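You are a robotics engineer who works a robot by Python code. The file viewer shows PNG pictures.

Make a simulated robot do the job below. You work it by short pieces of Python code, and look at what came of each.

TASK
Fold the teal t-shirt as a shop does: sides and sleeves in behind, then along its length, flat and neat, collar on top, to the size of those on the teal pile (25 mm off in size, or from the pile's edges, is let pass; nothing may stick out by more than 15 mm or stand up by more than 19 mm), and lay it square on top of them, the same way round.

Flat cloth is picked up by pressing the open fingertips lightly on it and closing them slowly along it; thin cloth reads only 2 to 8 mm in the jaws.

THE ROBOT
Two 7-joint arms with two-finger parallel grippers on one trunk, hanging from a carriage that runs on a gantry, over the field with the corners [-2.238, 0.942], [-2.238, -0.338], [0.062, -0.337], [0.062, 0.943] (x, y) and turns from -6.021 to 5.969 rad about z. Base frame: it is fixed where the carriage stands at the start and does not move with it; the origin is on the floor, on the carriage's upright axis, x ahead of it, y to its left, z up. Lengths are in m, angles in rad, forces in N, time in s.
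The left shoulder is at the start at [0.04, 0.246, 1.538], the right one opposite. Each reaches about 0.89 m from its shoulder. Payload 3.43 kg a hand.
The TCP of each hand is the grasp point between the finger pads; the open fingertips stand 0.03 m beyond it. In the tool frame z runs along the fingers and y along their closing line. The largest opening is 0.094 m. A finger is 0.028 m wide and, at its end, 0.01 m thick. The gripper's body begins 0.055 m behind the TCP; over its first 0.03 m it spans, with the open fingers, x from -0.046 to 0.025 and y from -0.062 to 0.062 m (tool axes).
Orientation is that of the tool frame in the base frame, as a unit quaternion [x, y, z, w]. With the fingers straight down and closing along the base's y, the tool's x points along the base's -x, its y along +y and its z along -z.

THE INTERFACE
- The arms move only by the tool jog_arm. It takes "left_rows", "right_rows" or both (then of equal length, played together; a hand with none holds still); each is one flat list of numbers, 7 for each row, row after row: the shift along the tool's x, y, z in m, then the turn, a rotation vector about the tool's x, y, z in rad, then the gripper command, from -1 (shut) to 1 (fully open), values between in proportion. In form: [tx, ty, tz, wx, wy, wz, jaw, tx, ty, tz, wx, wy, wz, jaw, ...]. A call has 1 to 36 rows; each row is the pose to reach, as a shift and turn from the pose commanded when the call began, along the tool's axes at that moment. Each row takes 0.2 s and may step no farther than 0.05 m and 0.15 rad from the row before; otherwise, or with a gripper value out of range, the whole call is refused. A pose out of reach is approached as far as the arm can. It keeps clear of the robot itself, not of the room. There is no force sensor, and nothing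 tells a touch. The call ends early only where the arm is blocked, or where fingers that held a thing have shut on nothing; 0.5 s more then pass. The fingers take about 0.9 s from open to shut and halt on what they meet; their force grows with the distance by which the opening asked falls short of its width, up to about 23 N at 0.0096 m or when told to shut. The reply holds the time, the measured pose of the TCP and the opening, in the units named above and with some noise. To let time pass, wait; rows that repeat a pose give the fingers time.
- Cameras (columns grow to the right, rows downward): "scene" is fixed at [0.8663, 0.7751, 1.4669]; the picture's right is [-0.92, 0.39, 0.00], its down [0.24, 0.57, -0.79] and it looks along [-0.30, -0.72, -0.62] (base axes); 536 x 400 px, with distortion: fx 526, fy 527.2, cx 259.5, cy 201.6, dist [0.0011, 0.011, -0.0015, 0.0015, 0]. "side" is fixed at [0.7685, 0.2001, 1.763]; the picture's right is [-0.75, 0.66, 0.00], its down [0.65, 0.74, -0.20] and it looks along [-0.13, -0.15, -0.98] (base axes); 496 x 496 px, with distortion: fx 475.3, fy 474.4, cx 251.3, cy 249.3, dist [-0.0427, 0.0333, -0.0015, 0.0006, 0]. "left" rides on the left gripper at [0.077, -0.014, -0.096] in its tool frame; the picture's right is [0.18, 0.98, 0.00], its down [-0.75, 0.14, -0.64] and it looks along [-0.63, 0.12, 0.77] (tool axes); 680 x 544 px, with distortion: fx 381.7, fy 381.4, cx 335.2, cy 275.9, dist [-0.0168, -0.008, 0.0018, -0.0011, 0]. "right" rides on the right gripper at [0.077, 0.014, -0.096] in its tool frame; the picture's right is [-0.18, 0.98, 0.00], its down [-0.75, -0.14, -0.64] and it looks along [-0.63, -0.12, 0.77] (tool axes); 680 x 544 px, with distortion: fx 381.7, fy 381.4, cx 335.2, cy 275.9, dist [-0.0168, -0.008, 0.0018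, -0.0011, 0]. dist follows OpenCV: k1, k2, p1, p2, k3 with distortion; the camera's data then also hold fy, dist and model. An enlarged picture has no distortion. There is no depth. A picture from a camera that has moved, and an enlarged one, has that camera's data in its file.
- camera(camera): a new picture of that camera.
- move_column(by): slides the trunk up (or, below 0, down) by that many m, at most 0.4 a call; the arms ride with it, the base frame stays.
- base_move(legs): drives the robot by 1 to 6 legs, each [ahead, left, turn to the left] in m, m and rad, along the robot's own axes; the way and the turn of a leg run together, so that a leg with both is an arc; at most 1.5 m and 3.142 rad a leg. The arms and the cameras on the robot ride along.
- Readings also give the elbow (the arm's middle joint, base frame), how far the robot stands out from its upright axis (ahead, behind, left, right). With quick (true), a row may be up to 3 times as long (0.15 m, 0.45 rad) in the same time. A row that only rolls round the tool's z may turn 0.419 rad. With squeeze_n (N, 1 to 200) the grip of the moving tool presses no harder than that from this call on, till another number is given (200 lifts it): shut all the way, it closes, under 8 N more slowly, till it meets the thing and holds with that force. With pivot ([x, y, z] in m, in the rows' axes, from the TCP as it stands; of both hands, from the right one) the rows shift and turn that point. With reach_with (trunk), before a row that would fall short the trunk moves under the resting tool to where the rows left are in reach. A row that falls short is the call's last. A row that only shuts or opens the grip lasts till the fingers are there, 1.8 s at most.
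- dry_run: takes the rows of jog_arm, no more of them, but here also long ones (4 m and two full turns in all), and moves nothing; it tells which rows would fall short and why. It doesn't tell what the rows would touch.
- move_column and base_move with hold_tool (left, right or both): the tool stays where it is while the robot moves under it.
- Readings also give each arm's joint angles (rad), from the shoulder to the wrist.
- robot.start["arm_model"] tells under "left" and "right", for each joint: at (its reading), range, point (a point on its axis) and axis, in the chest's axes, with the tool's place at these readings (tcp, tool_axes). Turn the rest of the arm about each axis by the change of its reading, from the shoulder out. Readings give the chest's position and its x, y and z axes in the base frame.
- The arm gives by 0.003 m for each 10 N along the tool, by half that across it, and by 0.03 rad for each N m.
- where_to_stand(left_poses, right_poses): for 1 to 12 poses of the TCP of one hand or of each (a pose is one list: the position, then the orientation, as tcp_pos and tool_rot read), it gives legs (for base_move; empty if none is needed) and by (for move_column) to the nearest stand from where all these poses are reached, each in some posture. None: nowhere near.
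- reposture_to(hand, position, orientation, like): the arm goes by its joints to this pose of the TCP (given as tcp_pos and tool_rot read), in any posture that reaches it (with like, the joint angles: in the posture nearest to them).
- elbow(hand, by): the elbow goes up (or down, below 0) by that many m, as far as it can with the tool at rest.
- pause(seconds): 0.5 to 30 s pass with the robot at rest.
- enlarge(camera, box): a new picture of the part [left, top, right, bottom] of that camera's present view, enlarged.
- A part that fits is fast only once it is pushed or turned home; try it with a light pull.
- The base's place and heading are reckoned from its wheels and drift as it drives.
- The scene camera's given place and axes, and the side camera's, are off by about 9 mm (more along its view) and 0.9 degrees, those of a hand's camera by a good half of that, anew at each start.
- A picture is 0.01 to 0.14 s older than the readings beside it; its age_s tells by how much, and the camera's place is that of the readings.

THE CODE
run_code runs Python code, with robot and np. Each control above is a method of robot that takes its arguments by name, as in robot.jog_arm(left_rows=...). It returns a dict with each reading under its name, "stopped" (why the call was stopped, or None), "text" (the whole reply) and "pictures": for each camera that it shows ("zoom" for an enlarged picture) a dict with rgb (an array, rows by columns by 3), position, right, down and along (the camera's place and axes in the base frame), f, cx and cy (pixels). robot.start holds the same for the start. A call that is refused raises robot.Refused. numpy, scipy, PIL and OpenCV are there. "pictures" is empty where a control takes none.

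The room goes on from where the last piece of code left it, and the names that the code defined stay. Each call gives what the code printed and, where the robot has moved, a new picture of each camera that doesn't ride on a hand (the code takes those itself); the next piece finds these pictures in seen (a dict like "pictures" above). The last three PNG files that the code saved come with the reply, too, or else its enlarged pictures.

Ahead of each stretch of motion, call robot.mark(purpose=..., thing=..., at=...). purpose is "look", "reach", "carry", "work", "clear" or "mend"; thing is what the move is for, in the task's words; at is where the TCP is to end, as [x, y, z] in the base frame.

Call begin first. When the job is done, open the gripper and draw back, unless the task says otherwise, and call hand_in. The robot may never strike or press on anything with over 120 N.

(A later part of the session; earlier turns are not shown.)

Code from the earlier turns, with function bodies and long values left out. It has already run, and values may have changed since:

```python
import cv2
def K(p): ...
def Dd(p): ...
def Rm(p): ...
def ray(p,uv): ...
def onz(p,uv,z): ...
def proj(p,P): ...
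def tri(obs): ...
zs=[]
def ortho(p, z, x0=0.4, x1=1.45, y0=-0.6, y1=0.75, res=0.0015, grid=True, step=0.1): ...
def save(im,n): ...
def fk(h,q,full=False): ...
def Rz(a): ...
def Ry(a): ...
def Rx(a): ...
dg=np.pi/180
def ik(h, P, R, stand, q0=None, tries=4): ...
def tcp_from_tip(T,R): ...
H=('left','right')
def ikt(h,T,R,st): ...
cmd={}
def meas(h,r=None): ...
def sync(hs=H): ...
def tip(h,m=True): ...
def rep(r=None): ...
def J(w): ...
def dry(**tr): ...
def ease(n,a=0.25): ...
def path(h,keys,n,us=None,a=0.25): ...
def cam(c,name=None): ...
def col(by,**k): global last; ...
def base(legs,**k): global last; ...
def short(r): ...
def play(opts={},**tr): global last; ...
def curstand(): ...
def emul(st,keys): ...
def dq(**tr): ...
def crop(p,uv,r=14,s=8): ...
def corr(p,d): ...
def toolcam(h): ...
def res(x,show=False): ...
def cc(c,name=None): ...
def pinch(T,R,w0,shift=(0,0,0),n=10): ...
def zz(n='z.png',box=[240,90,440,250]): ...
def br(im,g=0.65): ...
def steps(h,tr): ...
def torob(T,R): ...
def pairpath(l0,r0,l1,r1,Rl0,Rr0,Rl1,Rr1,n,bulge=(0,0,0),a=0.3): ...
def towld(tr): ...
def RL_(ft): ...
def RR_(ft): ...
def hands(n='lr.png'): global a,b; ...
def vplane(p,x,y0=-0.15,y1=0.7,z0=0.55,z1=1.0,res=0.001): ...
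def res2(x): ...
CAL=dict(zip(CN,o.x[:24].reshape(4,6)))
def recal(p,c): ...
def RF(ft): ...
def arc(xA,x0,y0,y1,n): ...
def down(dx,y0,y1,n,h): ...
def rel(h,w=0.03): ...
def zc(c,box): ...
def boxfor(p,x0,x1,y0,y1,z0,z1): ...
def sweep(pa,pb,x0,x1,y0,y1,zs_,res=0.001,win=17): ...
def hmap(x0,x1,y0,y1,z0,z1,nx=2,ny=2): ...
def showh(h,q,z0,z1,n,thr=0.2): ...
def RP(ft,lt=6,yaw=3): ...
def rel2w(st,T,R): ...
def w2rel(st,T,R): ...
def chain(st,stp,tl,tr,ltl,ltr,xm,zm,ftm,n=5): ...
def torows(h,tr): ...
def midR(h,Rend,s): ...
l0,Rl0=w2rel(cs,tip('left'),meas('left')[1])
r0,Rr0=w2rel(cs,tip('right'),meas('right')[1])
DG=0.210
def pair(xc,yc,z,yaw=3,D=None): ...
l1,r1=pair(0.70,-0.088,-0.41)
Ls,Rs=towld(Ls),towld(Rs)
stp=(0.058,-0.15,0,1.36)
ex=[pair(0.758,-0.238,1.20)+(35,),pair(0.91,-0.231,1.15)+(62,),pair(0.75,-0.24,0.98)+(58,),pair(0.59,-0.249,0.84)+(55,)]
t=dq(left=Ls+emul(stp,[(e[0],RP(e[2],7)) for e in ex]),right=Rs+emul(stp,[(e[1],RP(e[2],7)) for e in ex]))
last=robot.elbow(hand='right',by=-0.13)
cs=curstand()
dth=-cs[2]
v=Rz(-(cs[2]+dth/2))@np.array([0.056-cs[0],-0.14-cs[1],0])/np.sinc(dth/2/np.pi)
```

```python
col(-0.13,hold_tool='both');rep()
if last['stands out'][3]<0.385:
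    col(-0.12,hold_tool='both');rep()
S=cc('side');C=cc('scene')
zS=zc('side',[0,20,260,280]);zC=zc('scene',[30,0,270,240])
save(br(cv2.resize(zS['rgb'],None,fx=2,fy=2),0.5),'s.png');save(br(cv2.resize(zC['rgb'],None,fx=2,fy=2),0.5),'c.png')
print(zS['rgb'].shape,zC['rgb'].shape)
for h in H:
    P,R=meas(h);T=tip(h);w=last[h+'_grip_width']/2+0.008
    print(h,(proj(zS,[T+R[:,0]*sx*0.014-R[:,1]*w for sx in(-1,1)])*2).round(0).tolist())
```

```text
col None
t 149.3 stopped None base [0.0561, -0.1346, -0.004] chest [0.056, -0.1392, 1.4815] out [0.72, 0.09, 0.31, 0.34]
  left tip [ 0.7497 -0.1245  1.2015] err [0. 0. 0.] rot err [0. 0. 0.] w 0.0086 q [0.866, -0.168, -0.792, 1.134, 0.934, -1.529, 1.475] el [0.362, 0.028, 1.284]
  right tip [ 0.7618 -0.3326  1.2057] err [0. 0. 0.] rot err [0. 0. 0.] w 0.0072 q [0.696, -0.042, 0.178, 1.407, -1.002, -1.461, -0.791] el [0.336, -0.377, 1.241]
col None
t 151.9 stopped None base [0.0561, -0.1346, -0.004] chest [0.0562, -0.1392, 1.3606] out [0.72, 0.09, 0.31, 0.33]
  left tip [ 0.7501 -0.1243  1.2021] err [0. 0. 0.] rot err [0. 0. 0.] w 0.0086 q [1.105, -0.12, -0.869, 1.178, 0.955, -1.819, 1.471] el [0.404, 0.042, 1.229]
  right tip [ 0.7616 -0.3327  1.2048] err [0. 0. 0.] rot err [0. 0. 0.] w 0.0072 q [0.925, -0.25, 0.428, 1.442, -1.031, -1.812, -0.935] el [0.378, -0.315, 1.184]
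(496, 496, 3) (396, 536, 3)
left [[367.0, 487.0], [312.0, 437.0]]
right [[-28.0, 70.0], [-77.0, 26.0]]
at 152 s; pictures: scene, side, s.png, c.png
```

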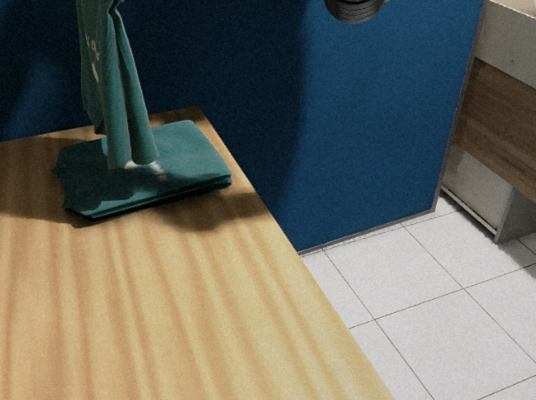

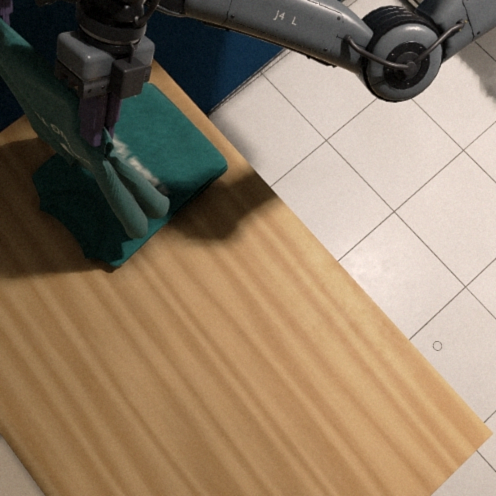

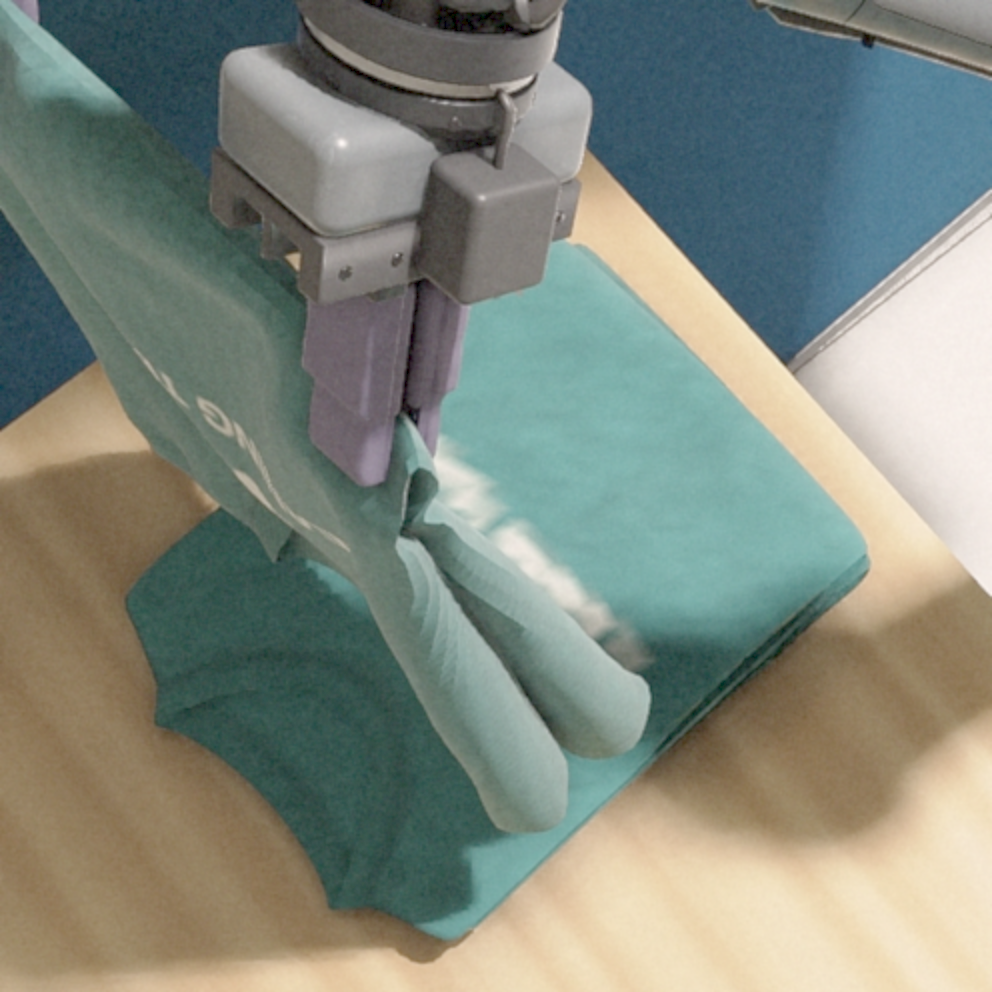

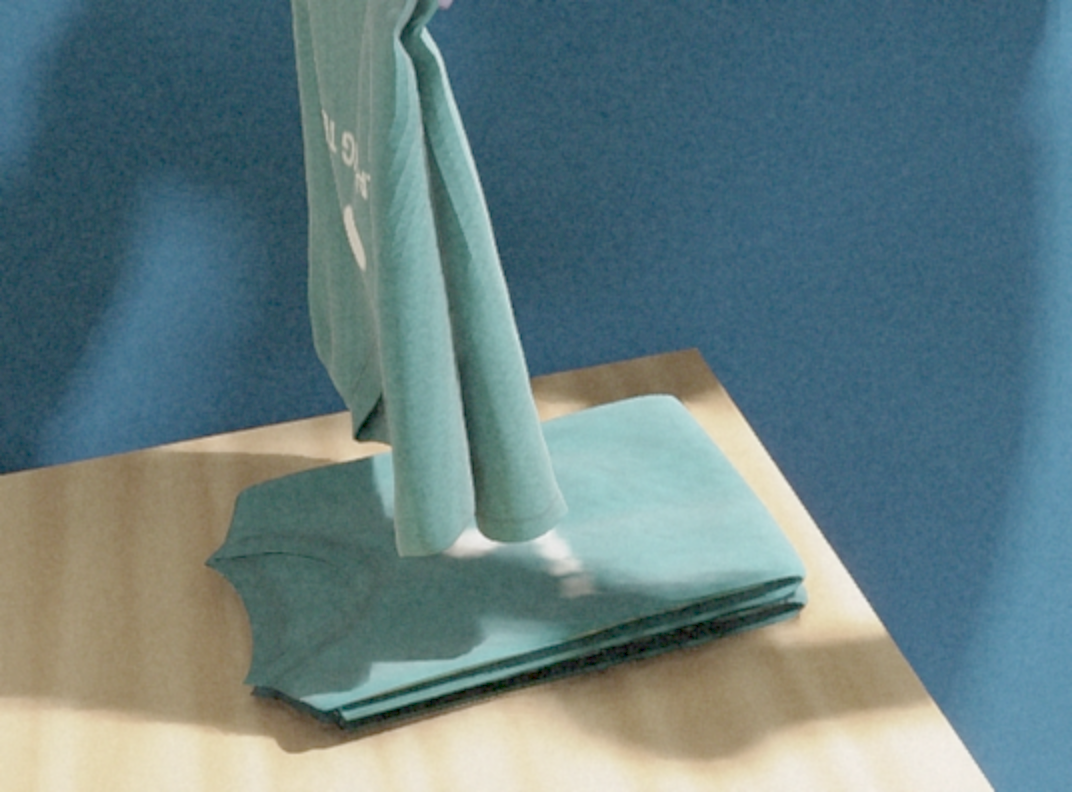

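```python
def t2(us,uc): 
    X,e=tri([(zS,np.array(us)/2-0.25),(zC,np.array(uc)/2-0.25)]);return X.round(4),np.round(e,4)
print('collar tube',t2((548,830),(447,549)))
print('hem tube',t2((627,752),(538,536)))
print('collar tip R',t2((276,562),(356,440)))
print('shoulder R',t2((152,449),(316,349)))
print('pile tipL',t2((329,908),(246,683)),'tipR',t2((154,721),(205,563)))
print('pile shoulder L',t2((448,938),(337,710)),'R',t2((125,602),(243,494)))
print('pile near L',t2((863,548),(802,574)),'R',t2((572,245),(672,397)))
zS0,zC0=corr(zs[1],CAL['side']),corr(zs[2],CAL['scene'])
hh,qq=sweep(zS0,zC0,0.54,0.95,-0.42,-0.08,np.arange(0.775,0.83,0.001),win=25)
print(np.where(qq>0.15,np.round((hh-0.779)*1000),-99)[15::25,15::22].astype(int))
```

```text
collar tube (array([ 0.7916, -0.0755,  0.9159]), array([0.003, 0.003]))
hem tube (array([ 0.7385, -0.0843,  0.9061]), array([0.0025, 0.0025]))
collar tip R (array([ 0.8145, -0.2965,  0.8716]), array([0.0006, 0.0006]))
shoulder R (array([ 0.8244, -0.3675,  0.9065]), array([0.0005, 0.0005]))
pile tipL (array([ 0.9155, -0.158 ,  0.7965]), array([0.0008, 0.0008])) tipR (array([ 0.9271, -0.3085,  0.7936]), array([0.0001, 0.0001]))
pile shoulder L (array([ 0.8713, -0.0988,  0.8059]), array([0.0047, 0.0047])) R (array([ 0.8951, -0.3685,  0.8063]), array([0.0018, 0.0018]))
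pile near L (array([ 0.5632, -0.1224,  0.81  ]), array([0.0002, 0.0002])) R (array([ 0.5754, -0.3718,  0.8166]), array([0.0023, 0.0023]))
[[ 13  -2  -3  -4  -4   9  -4  -4  -4  -4  -4  -4  -4  -3  -4]
 [ -4  -4  -4  19  22  11   1  19  19  21  22  14  50  35   9]
 [ -3  25  19  25  24  22  21  22  23  24  25   2  44  46  34]
 [ -2  -3  30  28  26  23  24  23  25  27  29  31 -99  39  22]
 [ -2  -1  32  31  29  28  27  27  30  29  29  29  29  50  45]
 [ -2  -1  31  30  31  32  33  32  33  30  29  30  30  39  21]
 [ -2  -2  32  33  32  33  32  31  32  31  31  32 -99  38  37]
 [ -2  12  35  33  32  33  32  31  31  32  31  33  40  38  33]
 [  6  11  35  34  33  32  31  29  31  45  33  33  35  36  14]
 [ 32   8  35  34  33  32  30  28  30  32  32  32  14  36   2]
 [ -3   8  37  34  33  32  29  13  30  32  33  32  21  37  19]
 [ -4   9  36  34  32  43 -99 -99 -99  32  47  32  22  33  31]
 [ -4  10  36  33  44  31   7 -99 -99 -99  33  33  24  33  33]
 [ -4  36  37  35  34  31  10  10  22   7 -99  50  18  34  32]
 [ -4  -4  38  35  35  31  29  10  32  31 -99 -99  35  32  31]
 [ -1  29  34   0   1  32  27 -99 -99 -99  15  15  10   9 -99]]
at 152 s; pictures: none, as the robot has not moved
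```

```python
def yc(x): return -0.2565+(x-0.57)*0.058
YAW=3.0
def keys(lst):
    L_=[];R_=[]
    for x,z,ft in lst:
        l,r=pair(x,yc(x),z,YAW,0.211);L_.append((l,RP(ft,7,YAW),-1));R_.append((r,RP(ft,7,YAW),-1))
    return L_,R_
k1=keys([(0.85,1.185,50),(0.897,1.14,56)])
k2=keys([(0.888,1.105,56),(0.84,1.06,56),(0.765,0.997,57),(0.66,0.902,60),(0.612,0.852,62),(0.592,0.836,62)])
Ls=path('left',k1[0],13);Rs=path('right',k1[1],13)
t=dq(left=Ls+k2[0],right=Rs+k2[1]);print(t,steps('left',Ls),steps('right',Rs))
if t.startswith('every'):
    robot.mark(purpose='carry',thing='folded teal t-shirt onto the teal pile',at=[0.878,-0.345,1.157])
    play(left=Ls,right=Rs);rep()
    zS=zc('side',[0,40,260,300]);zC=zc('scene',[0,20,300,244])
    save(br(cv2.resize(zS['rgb'],None,fx=2,fy=2),0.5),'s.png');save(br(cv2.resize(zC['rgb'],None,fx=2,fy=2),0.5),'c.png');hands()
```

```text
every row is in reach (np.float64(0.0163), 0.043) (np.float64(0.0163), 0.043)
t 155.5 stopped None base [0.0561, -0.1346, -0.004] chest [0.0561, -0.1392, 1.3598] out [0.86, 0.09, 0.32, 0.36]
  left tip [ 0.8914 -0.1318  1.139 ] err [-0.   0.3 -1. ] rot err [-0.002  0.004  0.004] w 0.0086 q [1.122, -0.309, -0.607, 0.562, 0.494, -0.916, 1.881] el [0.393, -0.014, 1.245]
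  right tip [ 0.9032 -0.3437  1.1399] err [ 0.6 -0.7 -0.2] rot err [-0.003 -0.003 -0.004] w 0.0072 q [0.923, 0.166, -0.209, 1.016, -0.473, -0.838, -1.012] el [0.381, -0.436, 1.182]
at 156 s; pictures: scene, side, s.png, c.png, lr.png
```

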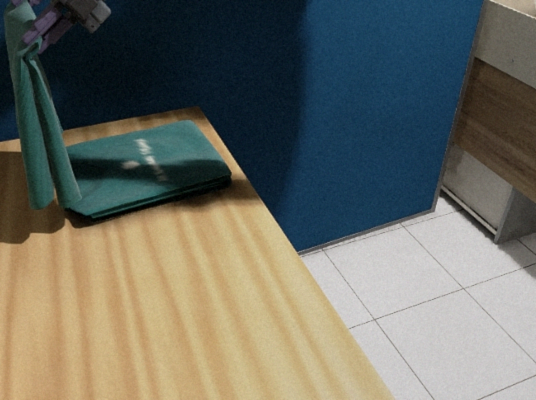

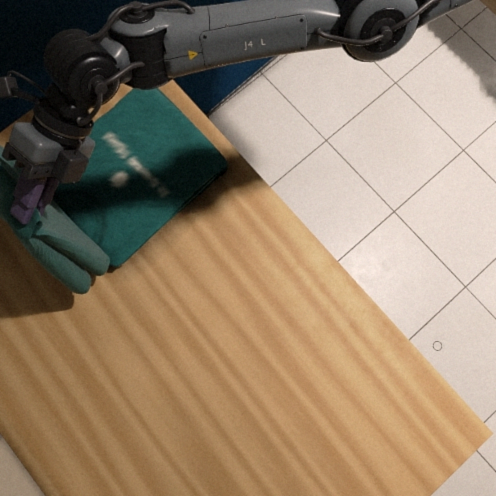

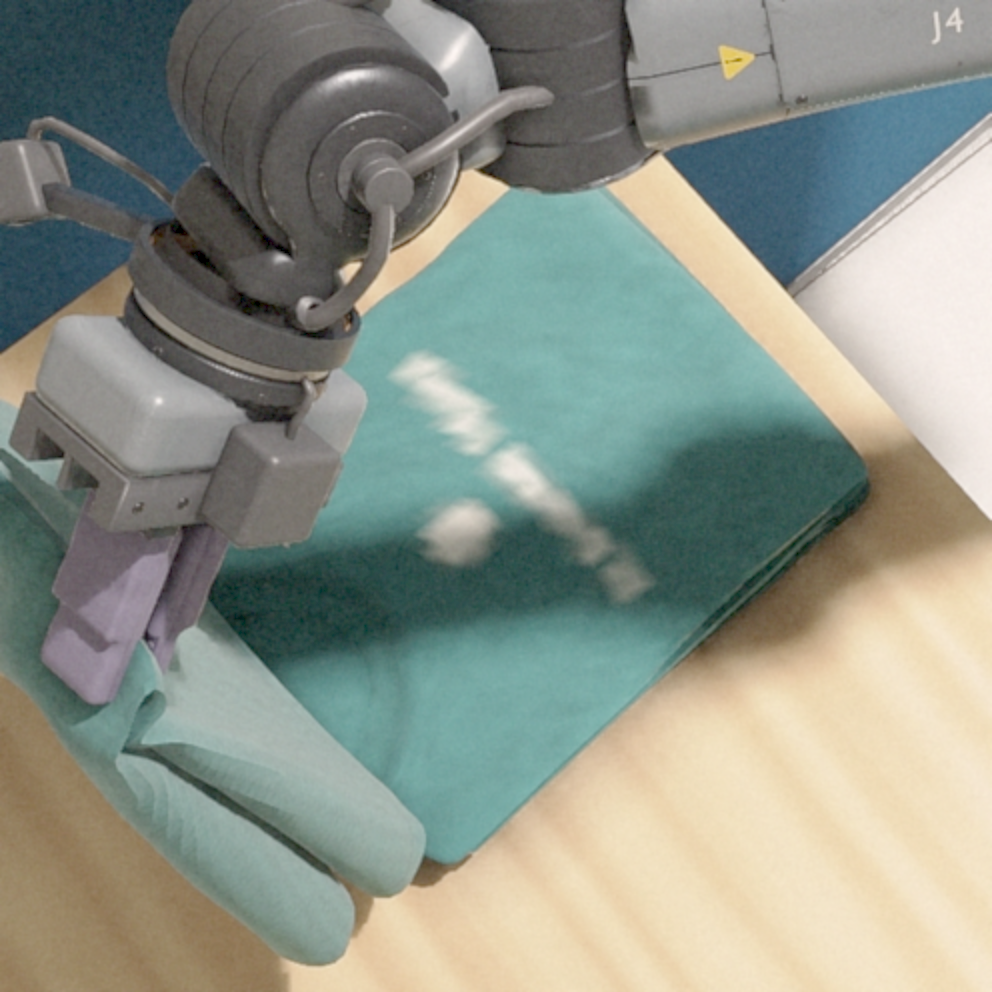

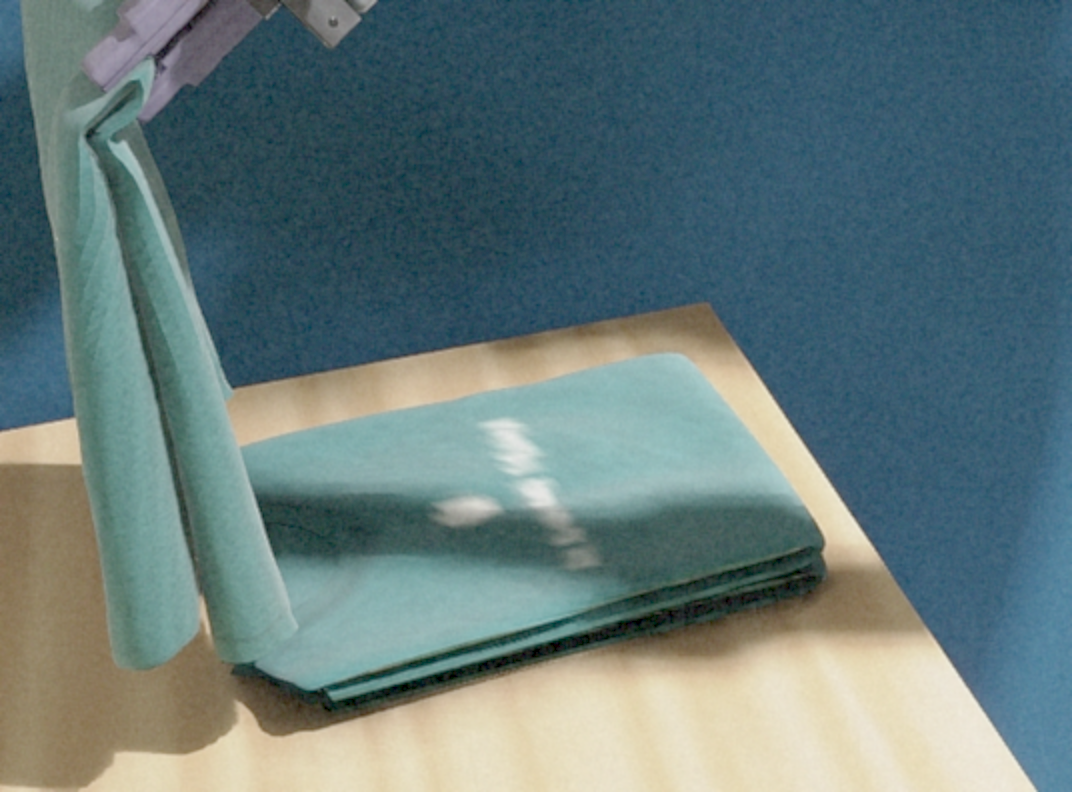

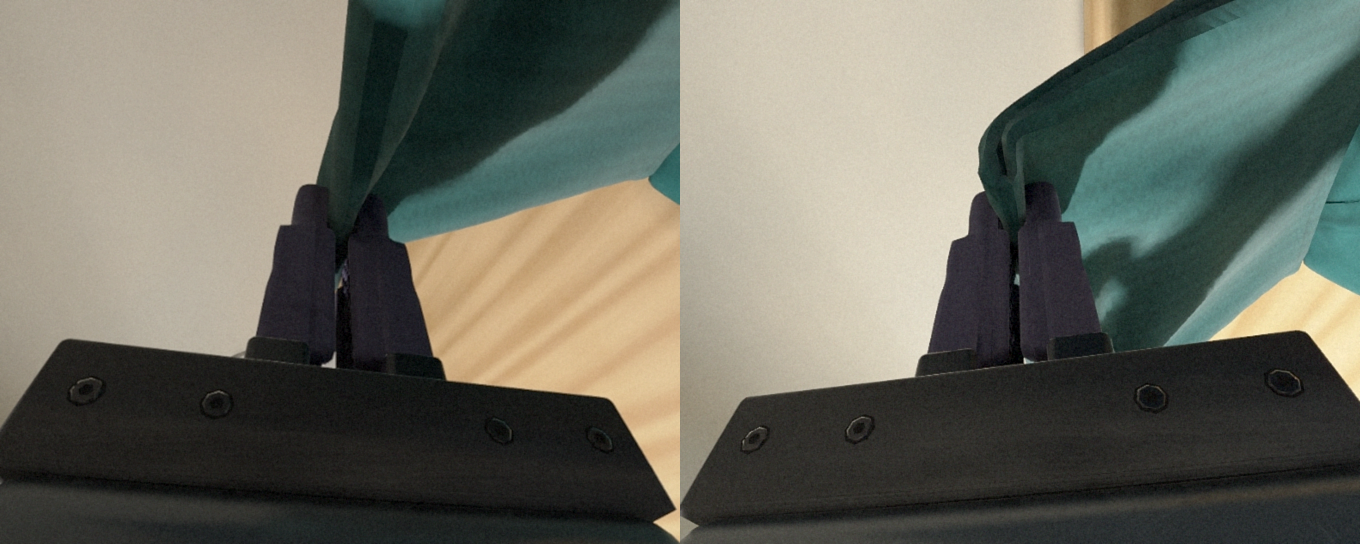

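```python
robot.mark(purpose='carry',thing='folded teal t-shirt onto the teal pile',at=[0.571,-0.364,0.85])
Ls=path('left',k2[0][:5],32,a=0.12);Rs=path('right',k2[1][:5],32,a=0.12)
ok=play(left=Ls[:17],right=Rs[:17]);rep()
zC=zc('scene',[0,20,300,244]);save(br(cv2.resize(zC['rgb'],None,fx=2,fy=2),0.5),'c0.png')
if ok and last['stands out'][3]<0.40:
    play(left=Ls[17:],right=Rs[17:]);rep()
    zC=zc('scene',[20,60,300,270]);save(br(cv2.resize(zC['rgb'],None,fx=2,fy=2),0.5),'c.png')
    zS=zc('side',[0,40,260,300]);save(br(ortho(zS,0.828,0.50,0.98,-0.46,-0.02,0.0006,step=0.02),0.55),'o1.png')
```

```text
t 160.2 stopped None base [0.0562, -0.1346, -0.004] chest [0.0563, -0.1392, 1.3604] out [0.71, 0.09, 0.31, 0.42]
  left tip [ 0.7447 -0.1407  0.9833] err [ 0.2 -0.  -0.7] rot err [-0.002 -0.002  0.002] w 0.0086 q [0.597, -0.136, -0.925, 1.122, 0.902, -0.908, 1.749] el [0.299, 0.036, 1.096]
  right tip [ 0.757  -0.3525  0.984 ] err [ 1.4 -0.8  0. ] rot err [-0.006 -0.001 -0.008] w 0.0072 q [0.332, 0.318, -0.269, 1.541, -0.295, -0.73, -0.986] el [0.23, -0.484, 1.064]
at 160 s; pictures: scene, side, c0.png
```

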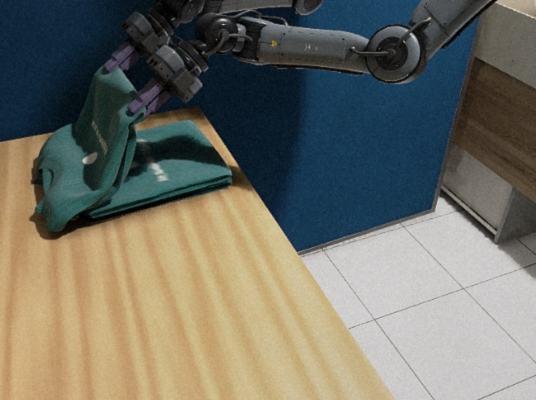

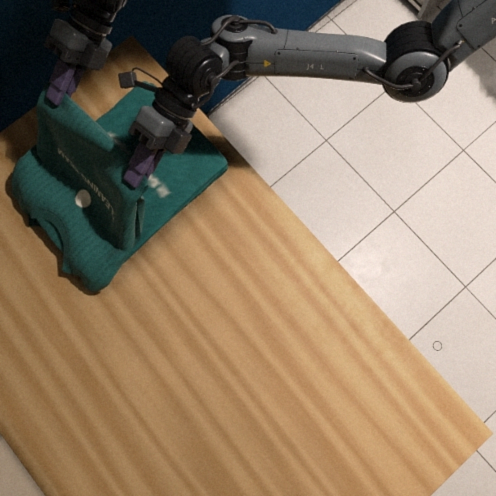

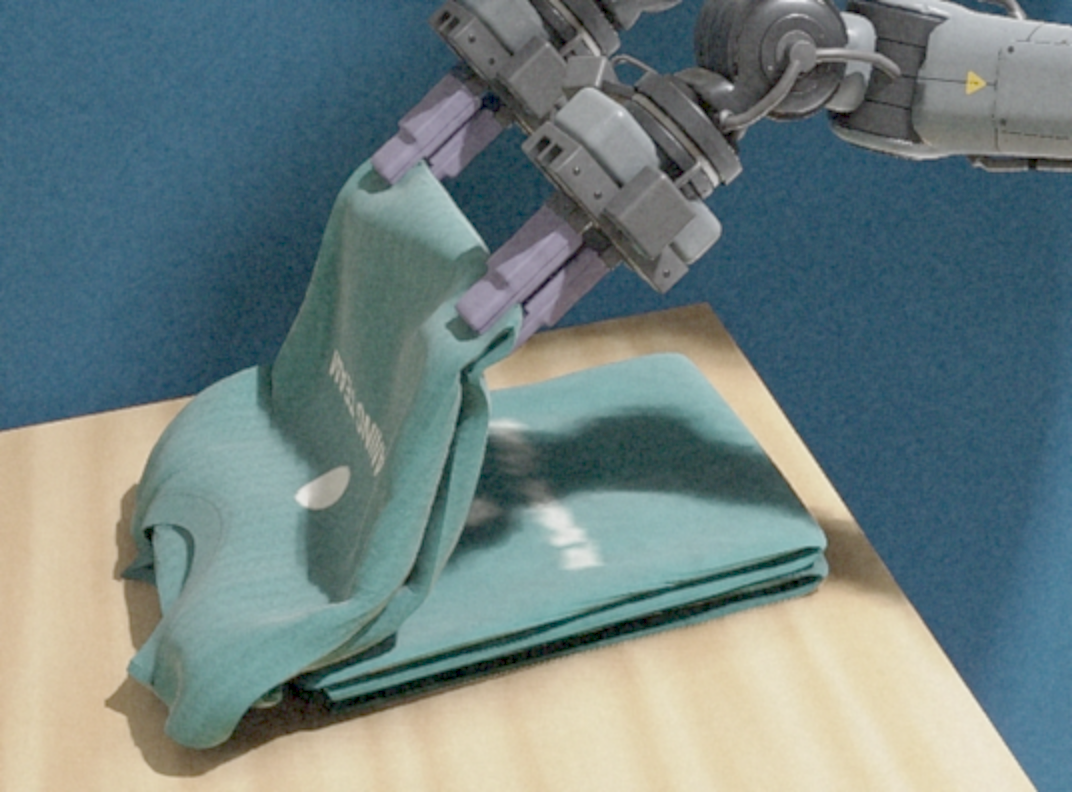

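```python
cmd_keep=dict(cmd)
last=robot.elbow(hand='right',by=-0.03);print(last['stopped'],[ (k,last[k]) for k in last if 'elbow' in k]);rep()
```

```text
None [('left_elbow', [0.299, 0.035, 1.096]), ('right_elbow', [0.22, -0.432, 1.047])]
t 163.8 stopped None base [0.0561, -0.1347, -0.004] chest [0.0561, -0.1393, 1.3605] out [0.71, 0.09, 0.31, 0.35]
  left tip [ 0.7443 -0.141   0.9831] err [-0.2 -0.3 -0.9] rot err [-0.002 -0.002  0.002] w 0.0086 q [0.597, -0.136, -0.925, 1.122, 0.902, -0.908, 1.749] el [0.299, 0.035, 1.096]
  right tip [ 0.7567 -0.3524  0.9838] err [ 1.  -0.8 -0.3] rot err [-0.001 -0.007 -0.006] w 0.0072 q [0.286, 0.143, -0.079, 1.539, -0.304, -0.763, -1.227] el [0.22, -0.432, 1.047]
at 164 s; pictures: scene, side
```

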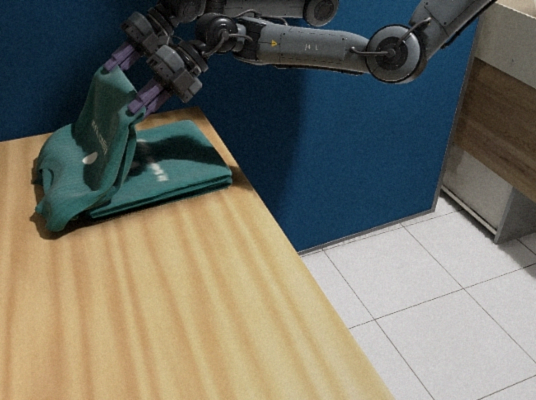

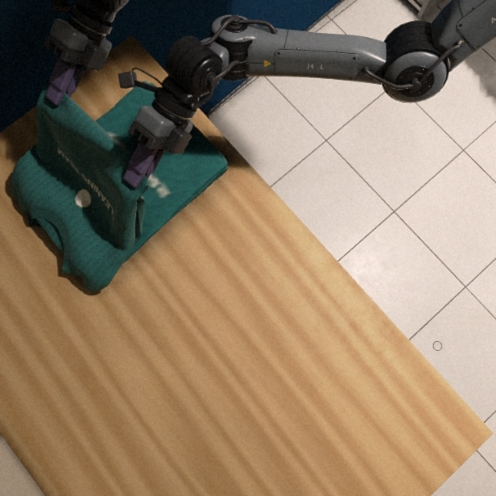

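```python
robot.mark(purpose='carry',thing='folded teal t-shirt onto the teal pile',at=[0.571,-0.364,0.85])
t=dq(left=Ls[17:],right=Rs[17:]);print(t)
ok=play(left=Ls[17:26],right=Rs[17:26]);rep()
if ok and last['stands out'][3]<0.40:
    play(left=Ls[26:],right=Rs[26:]);rep()
def look():
    global zC,zS
    zC=zc('scene',[20,60,300,270]);save(br(cv2.resize(zC['rgb'],None,fx=2,fy=2),0.5),'c.png')
    zS=zc('side',[0,40,260,300]);im=br(ortho(zS,0.828,0.50,0.98,-0.46,-0.02,0.0006,step=0.05),0.55)
    pl_=np.array([(0.563,-0.118),(0.872,-0.097),(0.9155,-0.158),(0.905,-0.232),(0.927,-0.307),(0.895,-0.378),(0.571,-0.392)])
    cv2.polylines(im,[np.c_[(-0.02-pl_[:,1])/0.0006,(0.98-pl_[:,0])/0.0006].round().astype(np.int32)],True,(255,0,0),1);save(im,'o1.png')
look();hands()
```

```text
every row is in reach
t 166.5 stopped None base [0.0561, -0.1346, -0.004] chest [0.0563, -0.1392, 1.3611] out [0.62, 0.09, 0.31, 0.36]
  left tip [ 0.6502 -0.1461  0.8958] err [ 0.7  0.1 -1.4] rot err [ 0.    -0.002 -0.001] w 0.0086 q [0.38, -0.084, -1.089, 1.18, 1.063, -0.733, 1.799] el [0.234, 0.051, 1.0551]
  right tip [ 0.6617 -0.3575  0.8969] err [ 1.2 -0.3 -0.2] rot err [-0.003  0.001 -0.009] w 0.0072 q [-0.031, 0.178, -0.105, 1.656, -0.173, -0.531, -1.3] el [0.116, -0.442, 1.026]
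t 168.3 stopped None base [0.0561, -0.1346, -0.004] chest [0.0562, -0.1393, 1.3608] out [0.57, 0.09, 0.31, 0.37]
  left tip [ 0.6069 -0.1486  0.8513] err [ 0.4  0.1 -0.7] rot err [ 0.003  0.002 -0.003] w 0.0086 q [0.298, -0.084, -1.159, 1.121, 1.108, -0.625, 1.876] el [0.2071, 0.05, 1.044]
  right tip [ 0.6195 -0.3602  0.8515] err [ 1.9 -0.7 -0.6] rot err [-0.005 -0.003 -0.003] w 0.0072 q [-0.15, 0.188, -0.12, 1.63, -0.119, -0.356, -1.34] el [0.077, -0.445, 1.026]
at 168 s; pictures: scene, side, c.png, o1.png, lr.png
```

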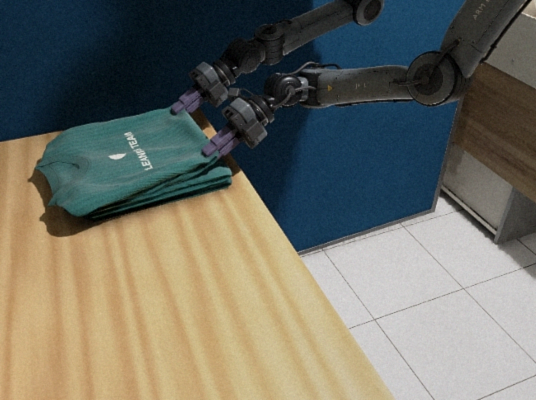

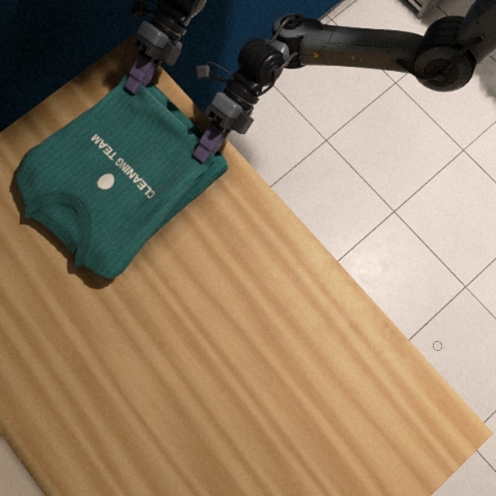

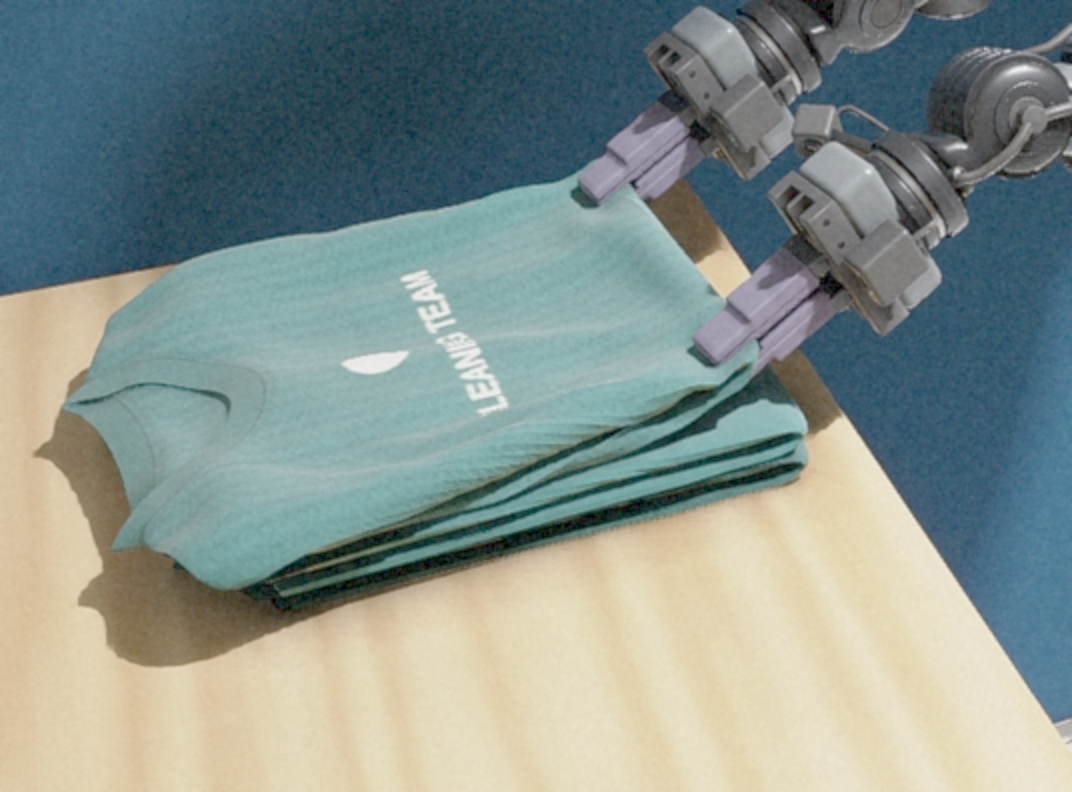

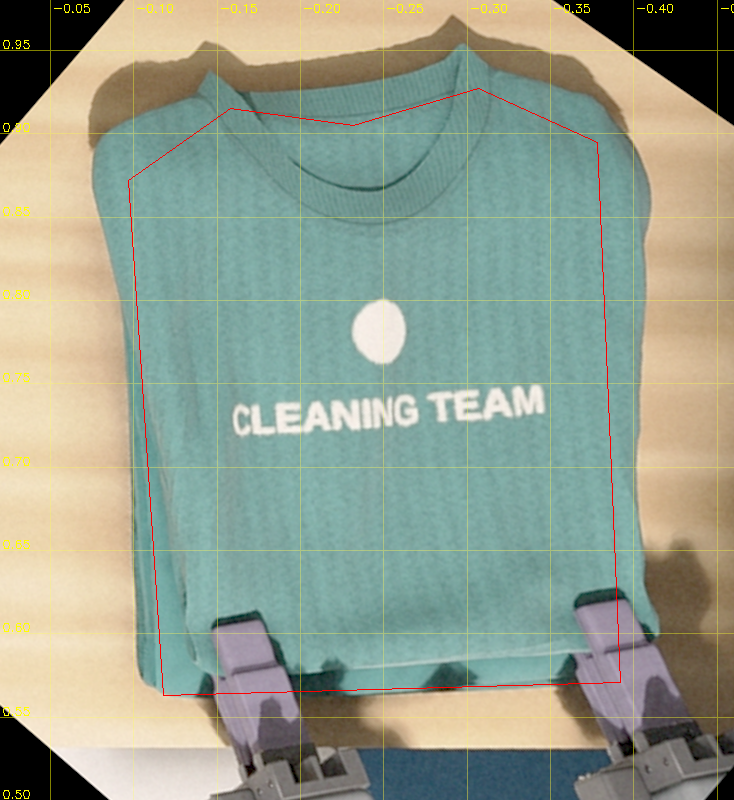

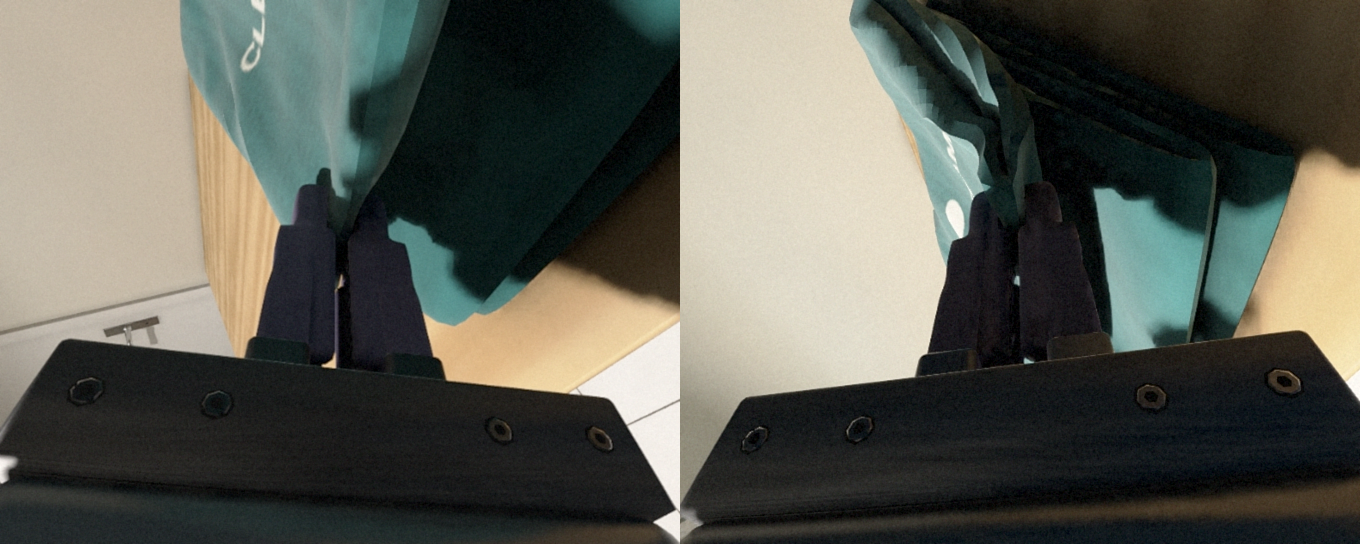

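```python
robot.mark(purpose='carry',thing='folded teal t-shirt onto the teal pile',at=[0.569,-0.364,0.85])
k3=keys([(0.590,0.837,62)])
Ls=path('left',k3[0],6);Rs=path('right',k3[1],6)
t=dq(left=Ls,right=Rs);print(t)
play(left=Ls,right=Rs);rep();look()
S=cc('side');C=cc('scene')
h_,q_=hmap(0.54,0.96,-0.44,-0.04,0.775,0.875)
showh(h_,q_,0.80,0.87,'h.png',0.17)
print(np.where(q_>0.17,np.round((h_-0.776)*1000),-99)[10::20,10::20].astype(int))
```

```text
every row is in reach
t 170.0 stopped None base [0.0561, -0.1346, -0.004] chest [0.0562, -0.1393, 1.3599] out [0.55, 0.09, 0.31, 0.36]
  left tip [ 0.5854 -0.1503  0.8362] err [ 0.9 -0.3 -0.8] rot err [ 0.005  0.001 -0.002] w 0.0086 q [0.258, -0.086, -1.176, 1.114, 1.134, -0.592, 1.883] el [0.193, 0.049, 1.039]
  right tip [ 0.5977 -0.3616  0.8362] err [ 2.1 -0.8 -0.9] rot err [-0.005 -0.003 -0.003] w 0.0072 q [-0.206, 0.18, -0.11, 1.637, -0.113, -0.312, -1.36] el [0.058, -0.443, 1.027]
[[  2  16   4   1  -1  -1  -1  -1  98  93  98   1   0  -1  -1  -1  -1  -1  26   9]
 [  1   1  -1  -1  -1  -1  44  22  14   6   1  -1  42  -1  80   1  58  31  -1  19]
 [  5  -1  -1  -1  52  50  58  44  42  42  41  41  43  98  82  64  20  25  41  30]
 [ -1  -1  -1  57  62  50  59  59  47  44  42  41  43  48  21  73  17   7  24   3]
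 [  0  -1   1  67  69  68  50  62  51  46  44  71  45  51  58  46  34   3  41   5]
 [ -1   0   8  72  73  71  68  64  60  58  53  49  96  56  59  63  65  68   8  19]
 [ -1  -1   8  72   8  77  66  65  65  66  63  60  57  56  59  63  67  38   9  18]
 [ -1   5  36  19   9  65  65  65  67  68  28  88  55  55  57  31  66   7   8  19]
 [ 21  -1  47   4   7  65  65  65  66  28  -1  87  53  54  55  30  32  34   6  20]
 [  0  -1  -1   1   6  65  65  65  65  66  98  89  52  54  56  29  66  32   5  20]
 [ 46   2  47  32  22  98  63  65  65  66  17  77  52  55  57  58  34   6   7  20]
 [ 45   2  13  32  21  23  62  64  65  65  -1  53  52  55  57  57  67   6  44   6]
 [ -1  -1   1  10   8  24  61  62  64  65  61  52  52  56  58  93  81  46  18  10]
 [  3   2   1  10  77  28  61  59  63  64  94  52  53  58  59  57  64  47  30  80]
 [  3  -1  76  60  45  32  60  59  62  13  -1  53  55  60  28  58  59  33  31  15]
 [  2  67  76  14  22  33  69  59  61  13  65  54  57  62  69  58  60  16  33  -1]
 [  5   4  73  14  21  18  23  59  63  35  56  55  59  63  60  59  60  17  34   9]
 [  0   3   2  39  20  19  87  60  63  35  58  60  64  48  15  62  62  64  56  -1]
 [  2   2   0  39  19  67  62  65  67  68  63  68  74  -1   4  72  81  66  93  47]
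 [ -1   1  -1  13  20  88   4  11  72  75  74  72  98  93  53  69  87   0 -99  -1]
 [  2   2  20  98  60   2  98  36  75   9  76  29 -99  41  34  61 -99  41 -99  71]]
at 177 s; pictures: scene, side, c.png, o1.png, h.png
```

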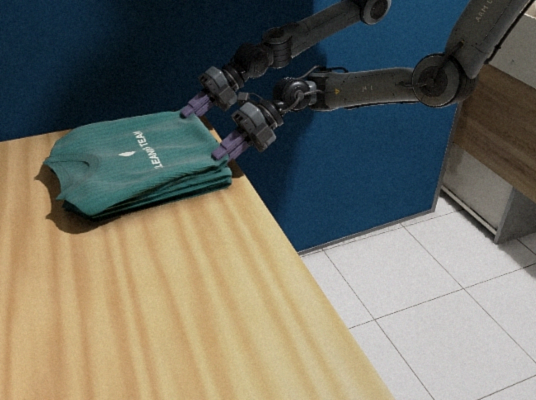

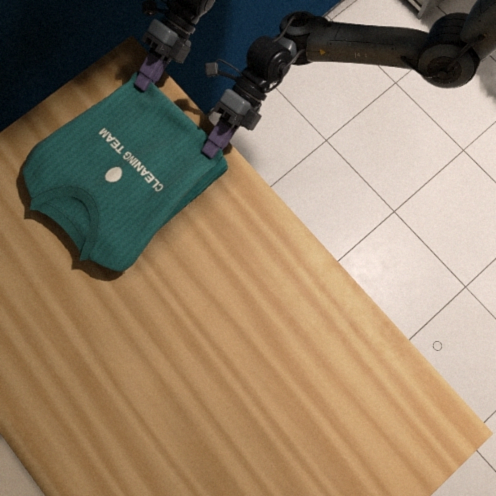

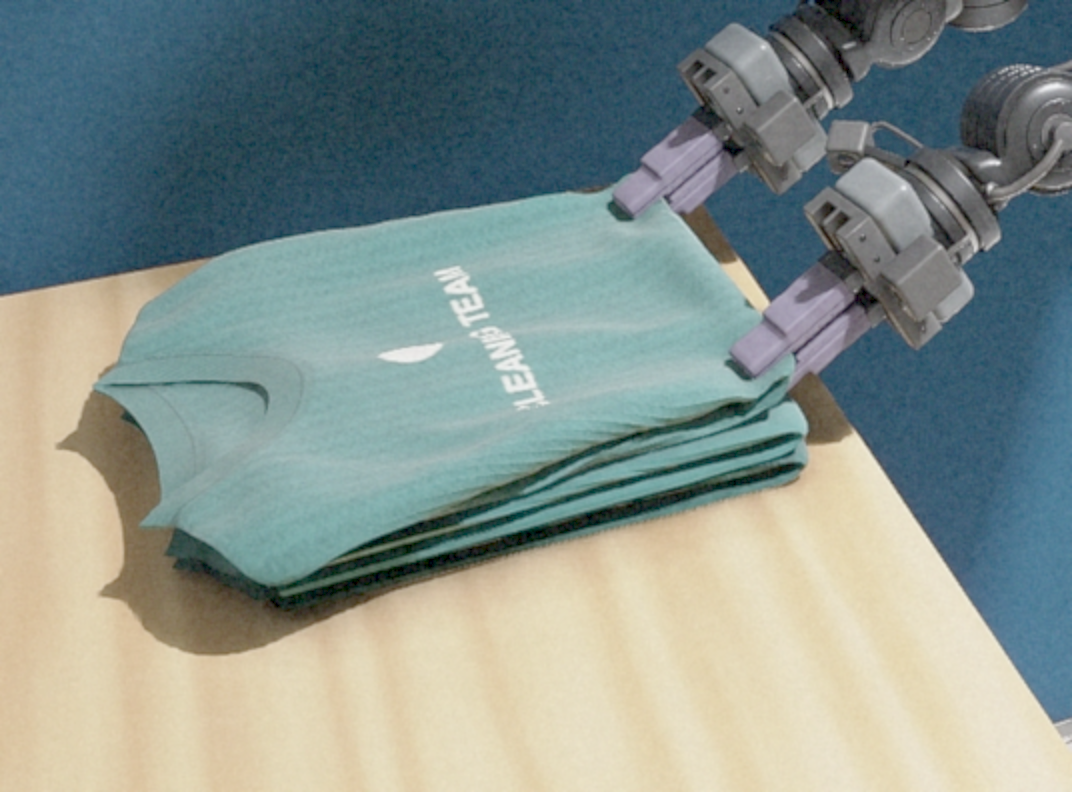

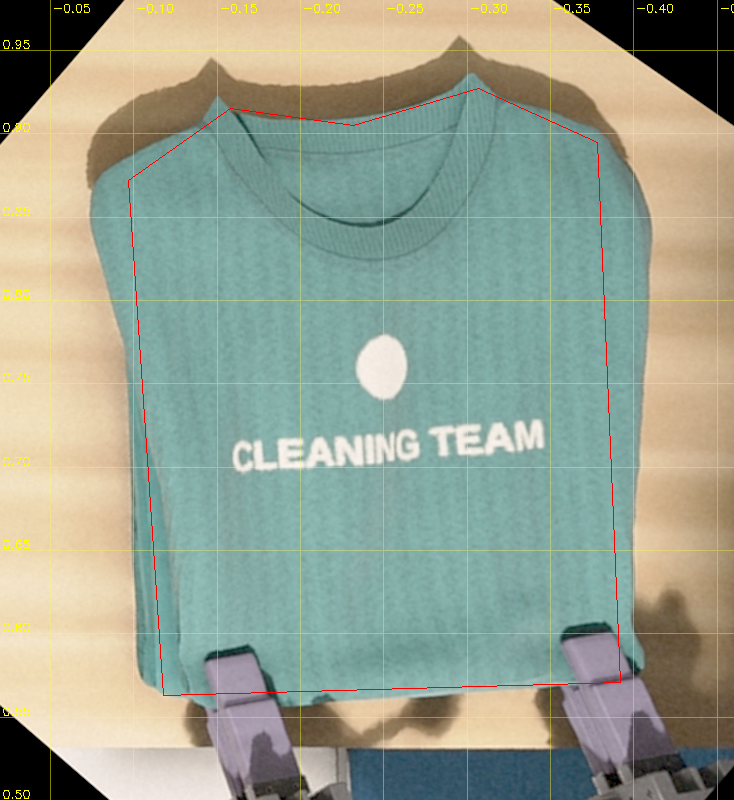

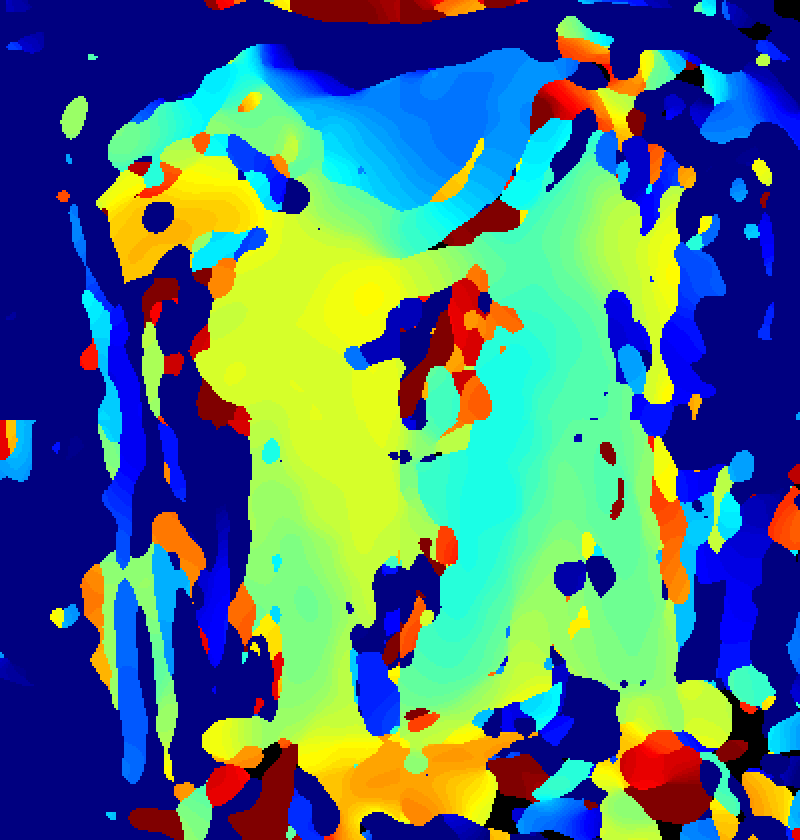

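```python
z1=zc('scene',[40,140,160,230]);z2=zc('scene',[130,130,250,220])
save(br(np.hstack([cv2.resize(z['rgb'],None,fx=1.4,fy=1.4) for z in(z1,z2)]),0.45),'c.png')
z3=zc('right',[130,0,430,240]);z4=zc('left',[150,0,550,320])
save(br(np.hstack([z4['rgb'][:540],z3['rgb'][:540]]),0.45),'z.png')
z5=zc('side',[10,70,240,300]);save(br(cv2.resize(z5['rgb'],None,fx=2,fy=2),0.6),'s.png')
```

```text
at 179 s; pictures: c.png, z.png, s.png
```

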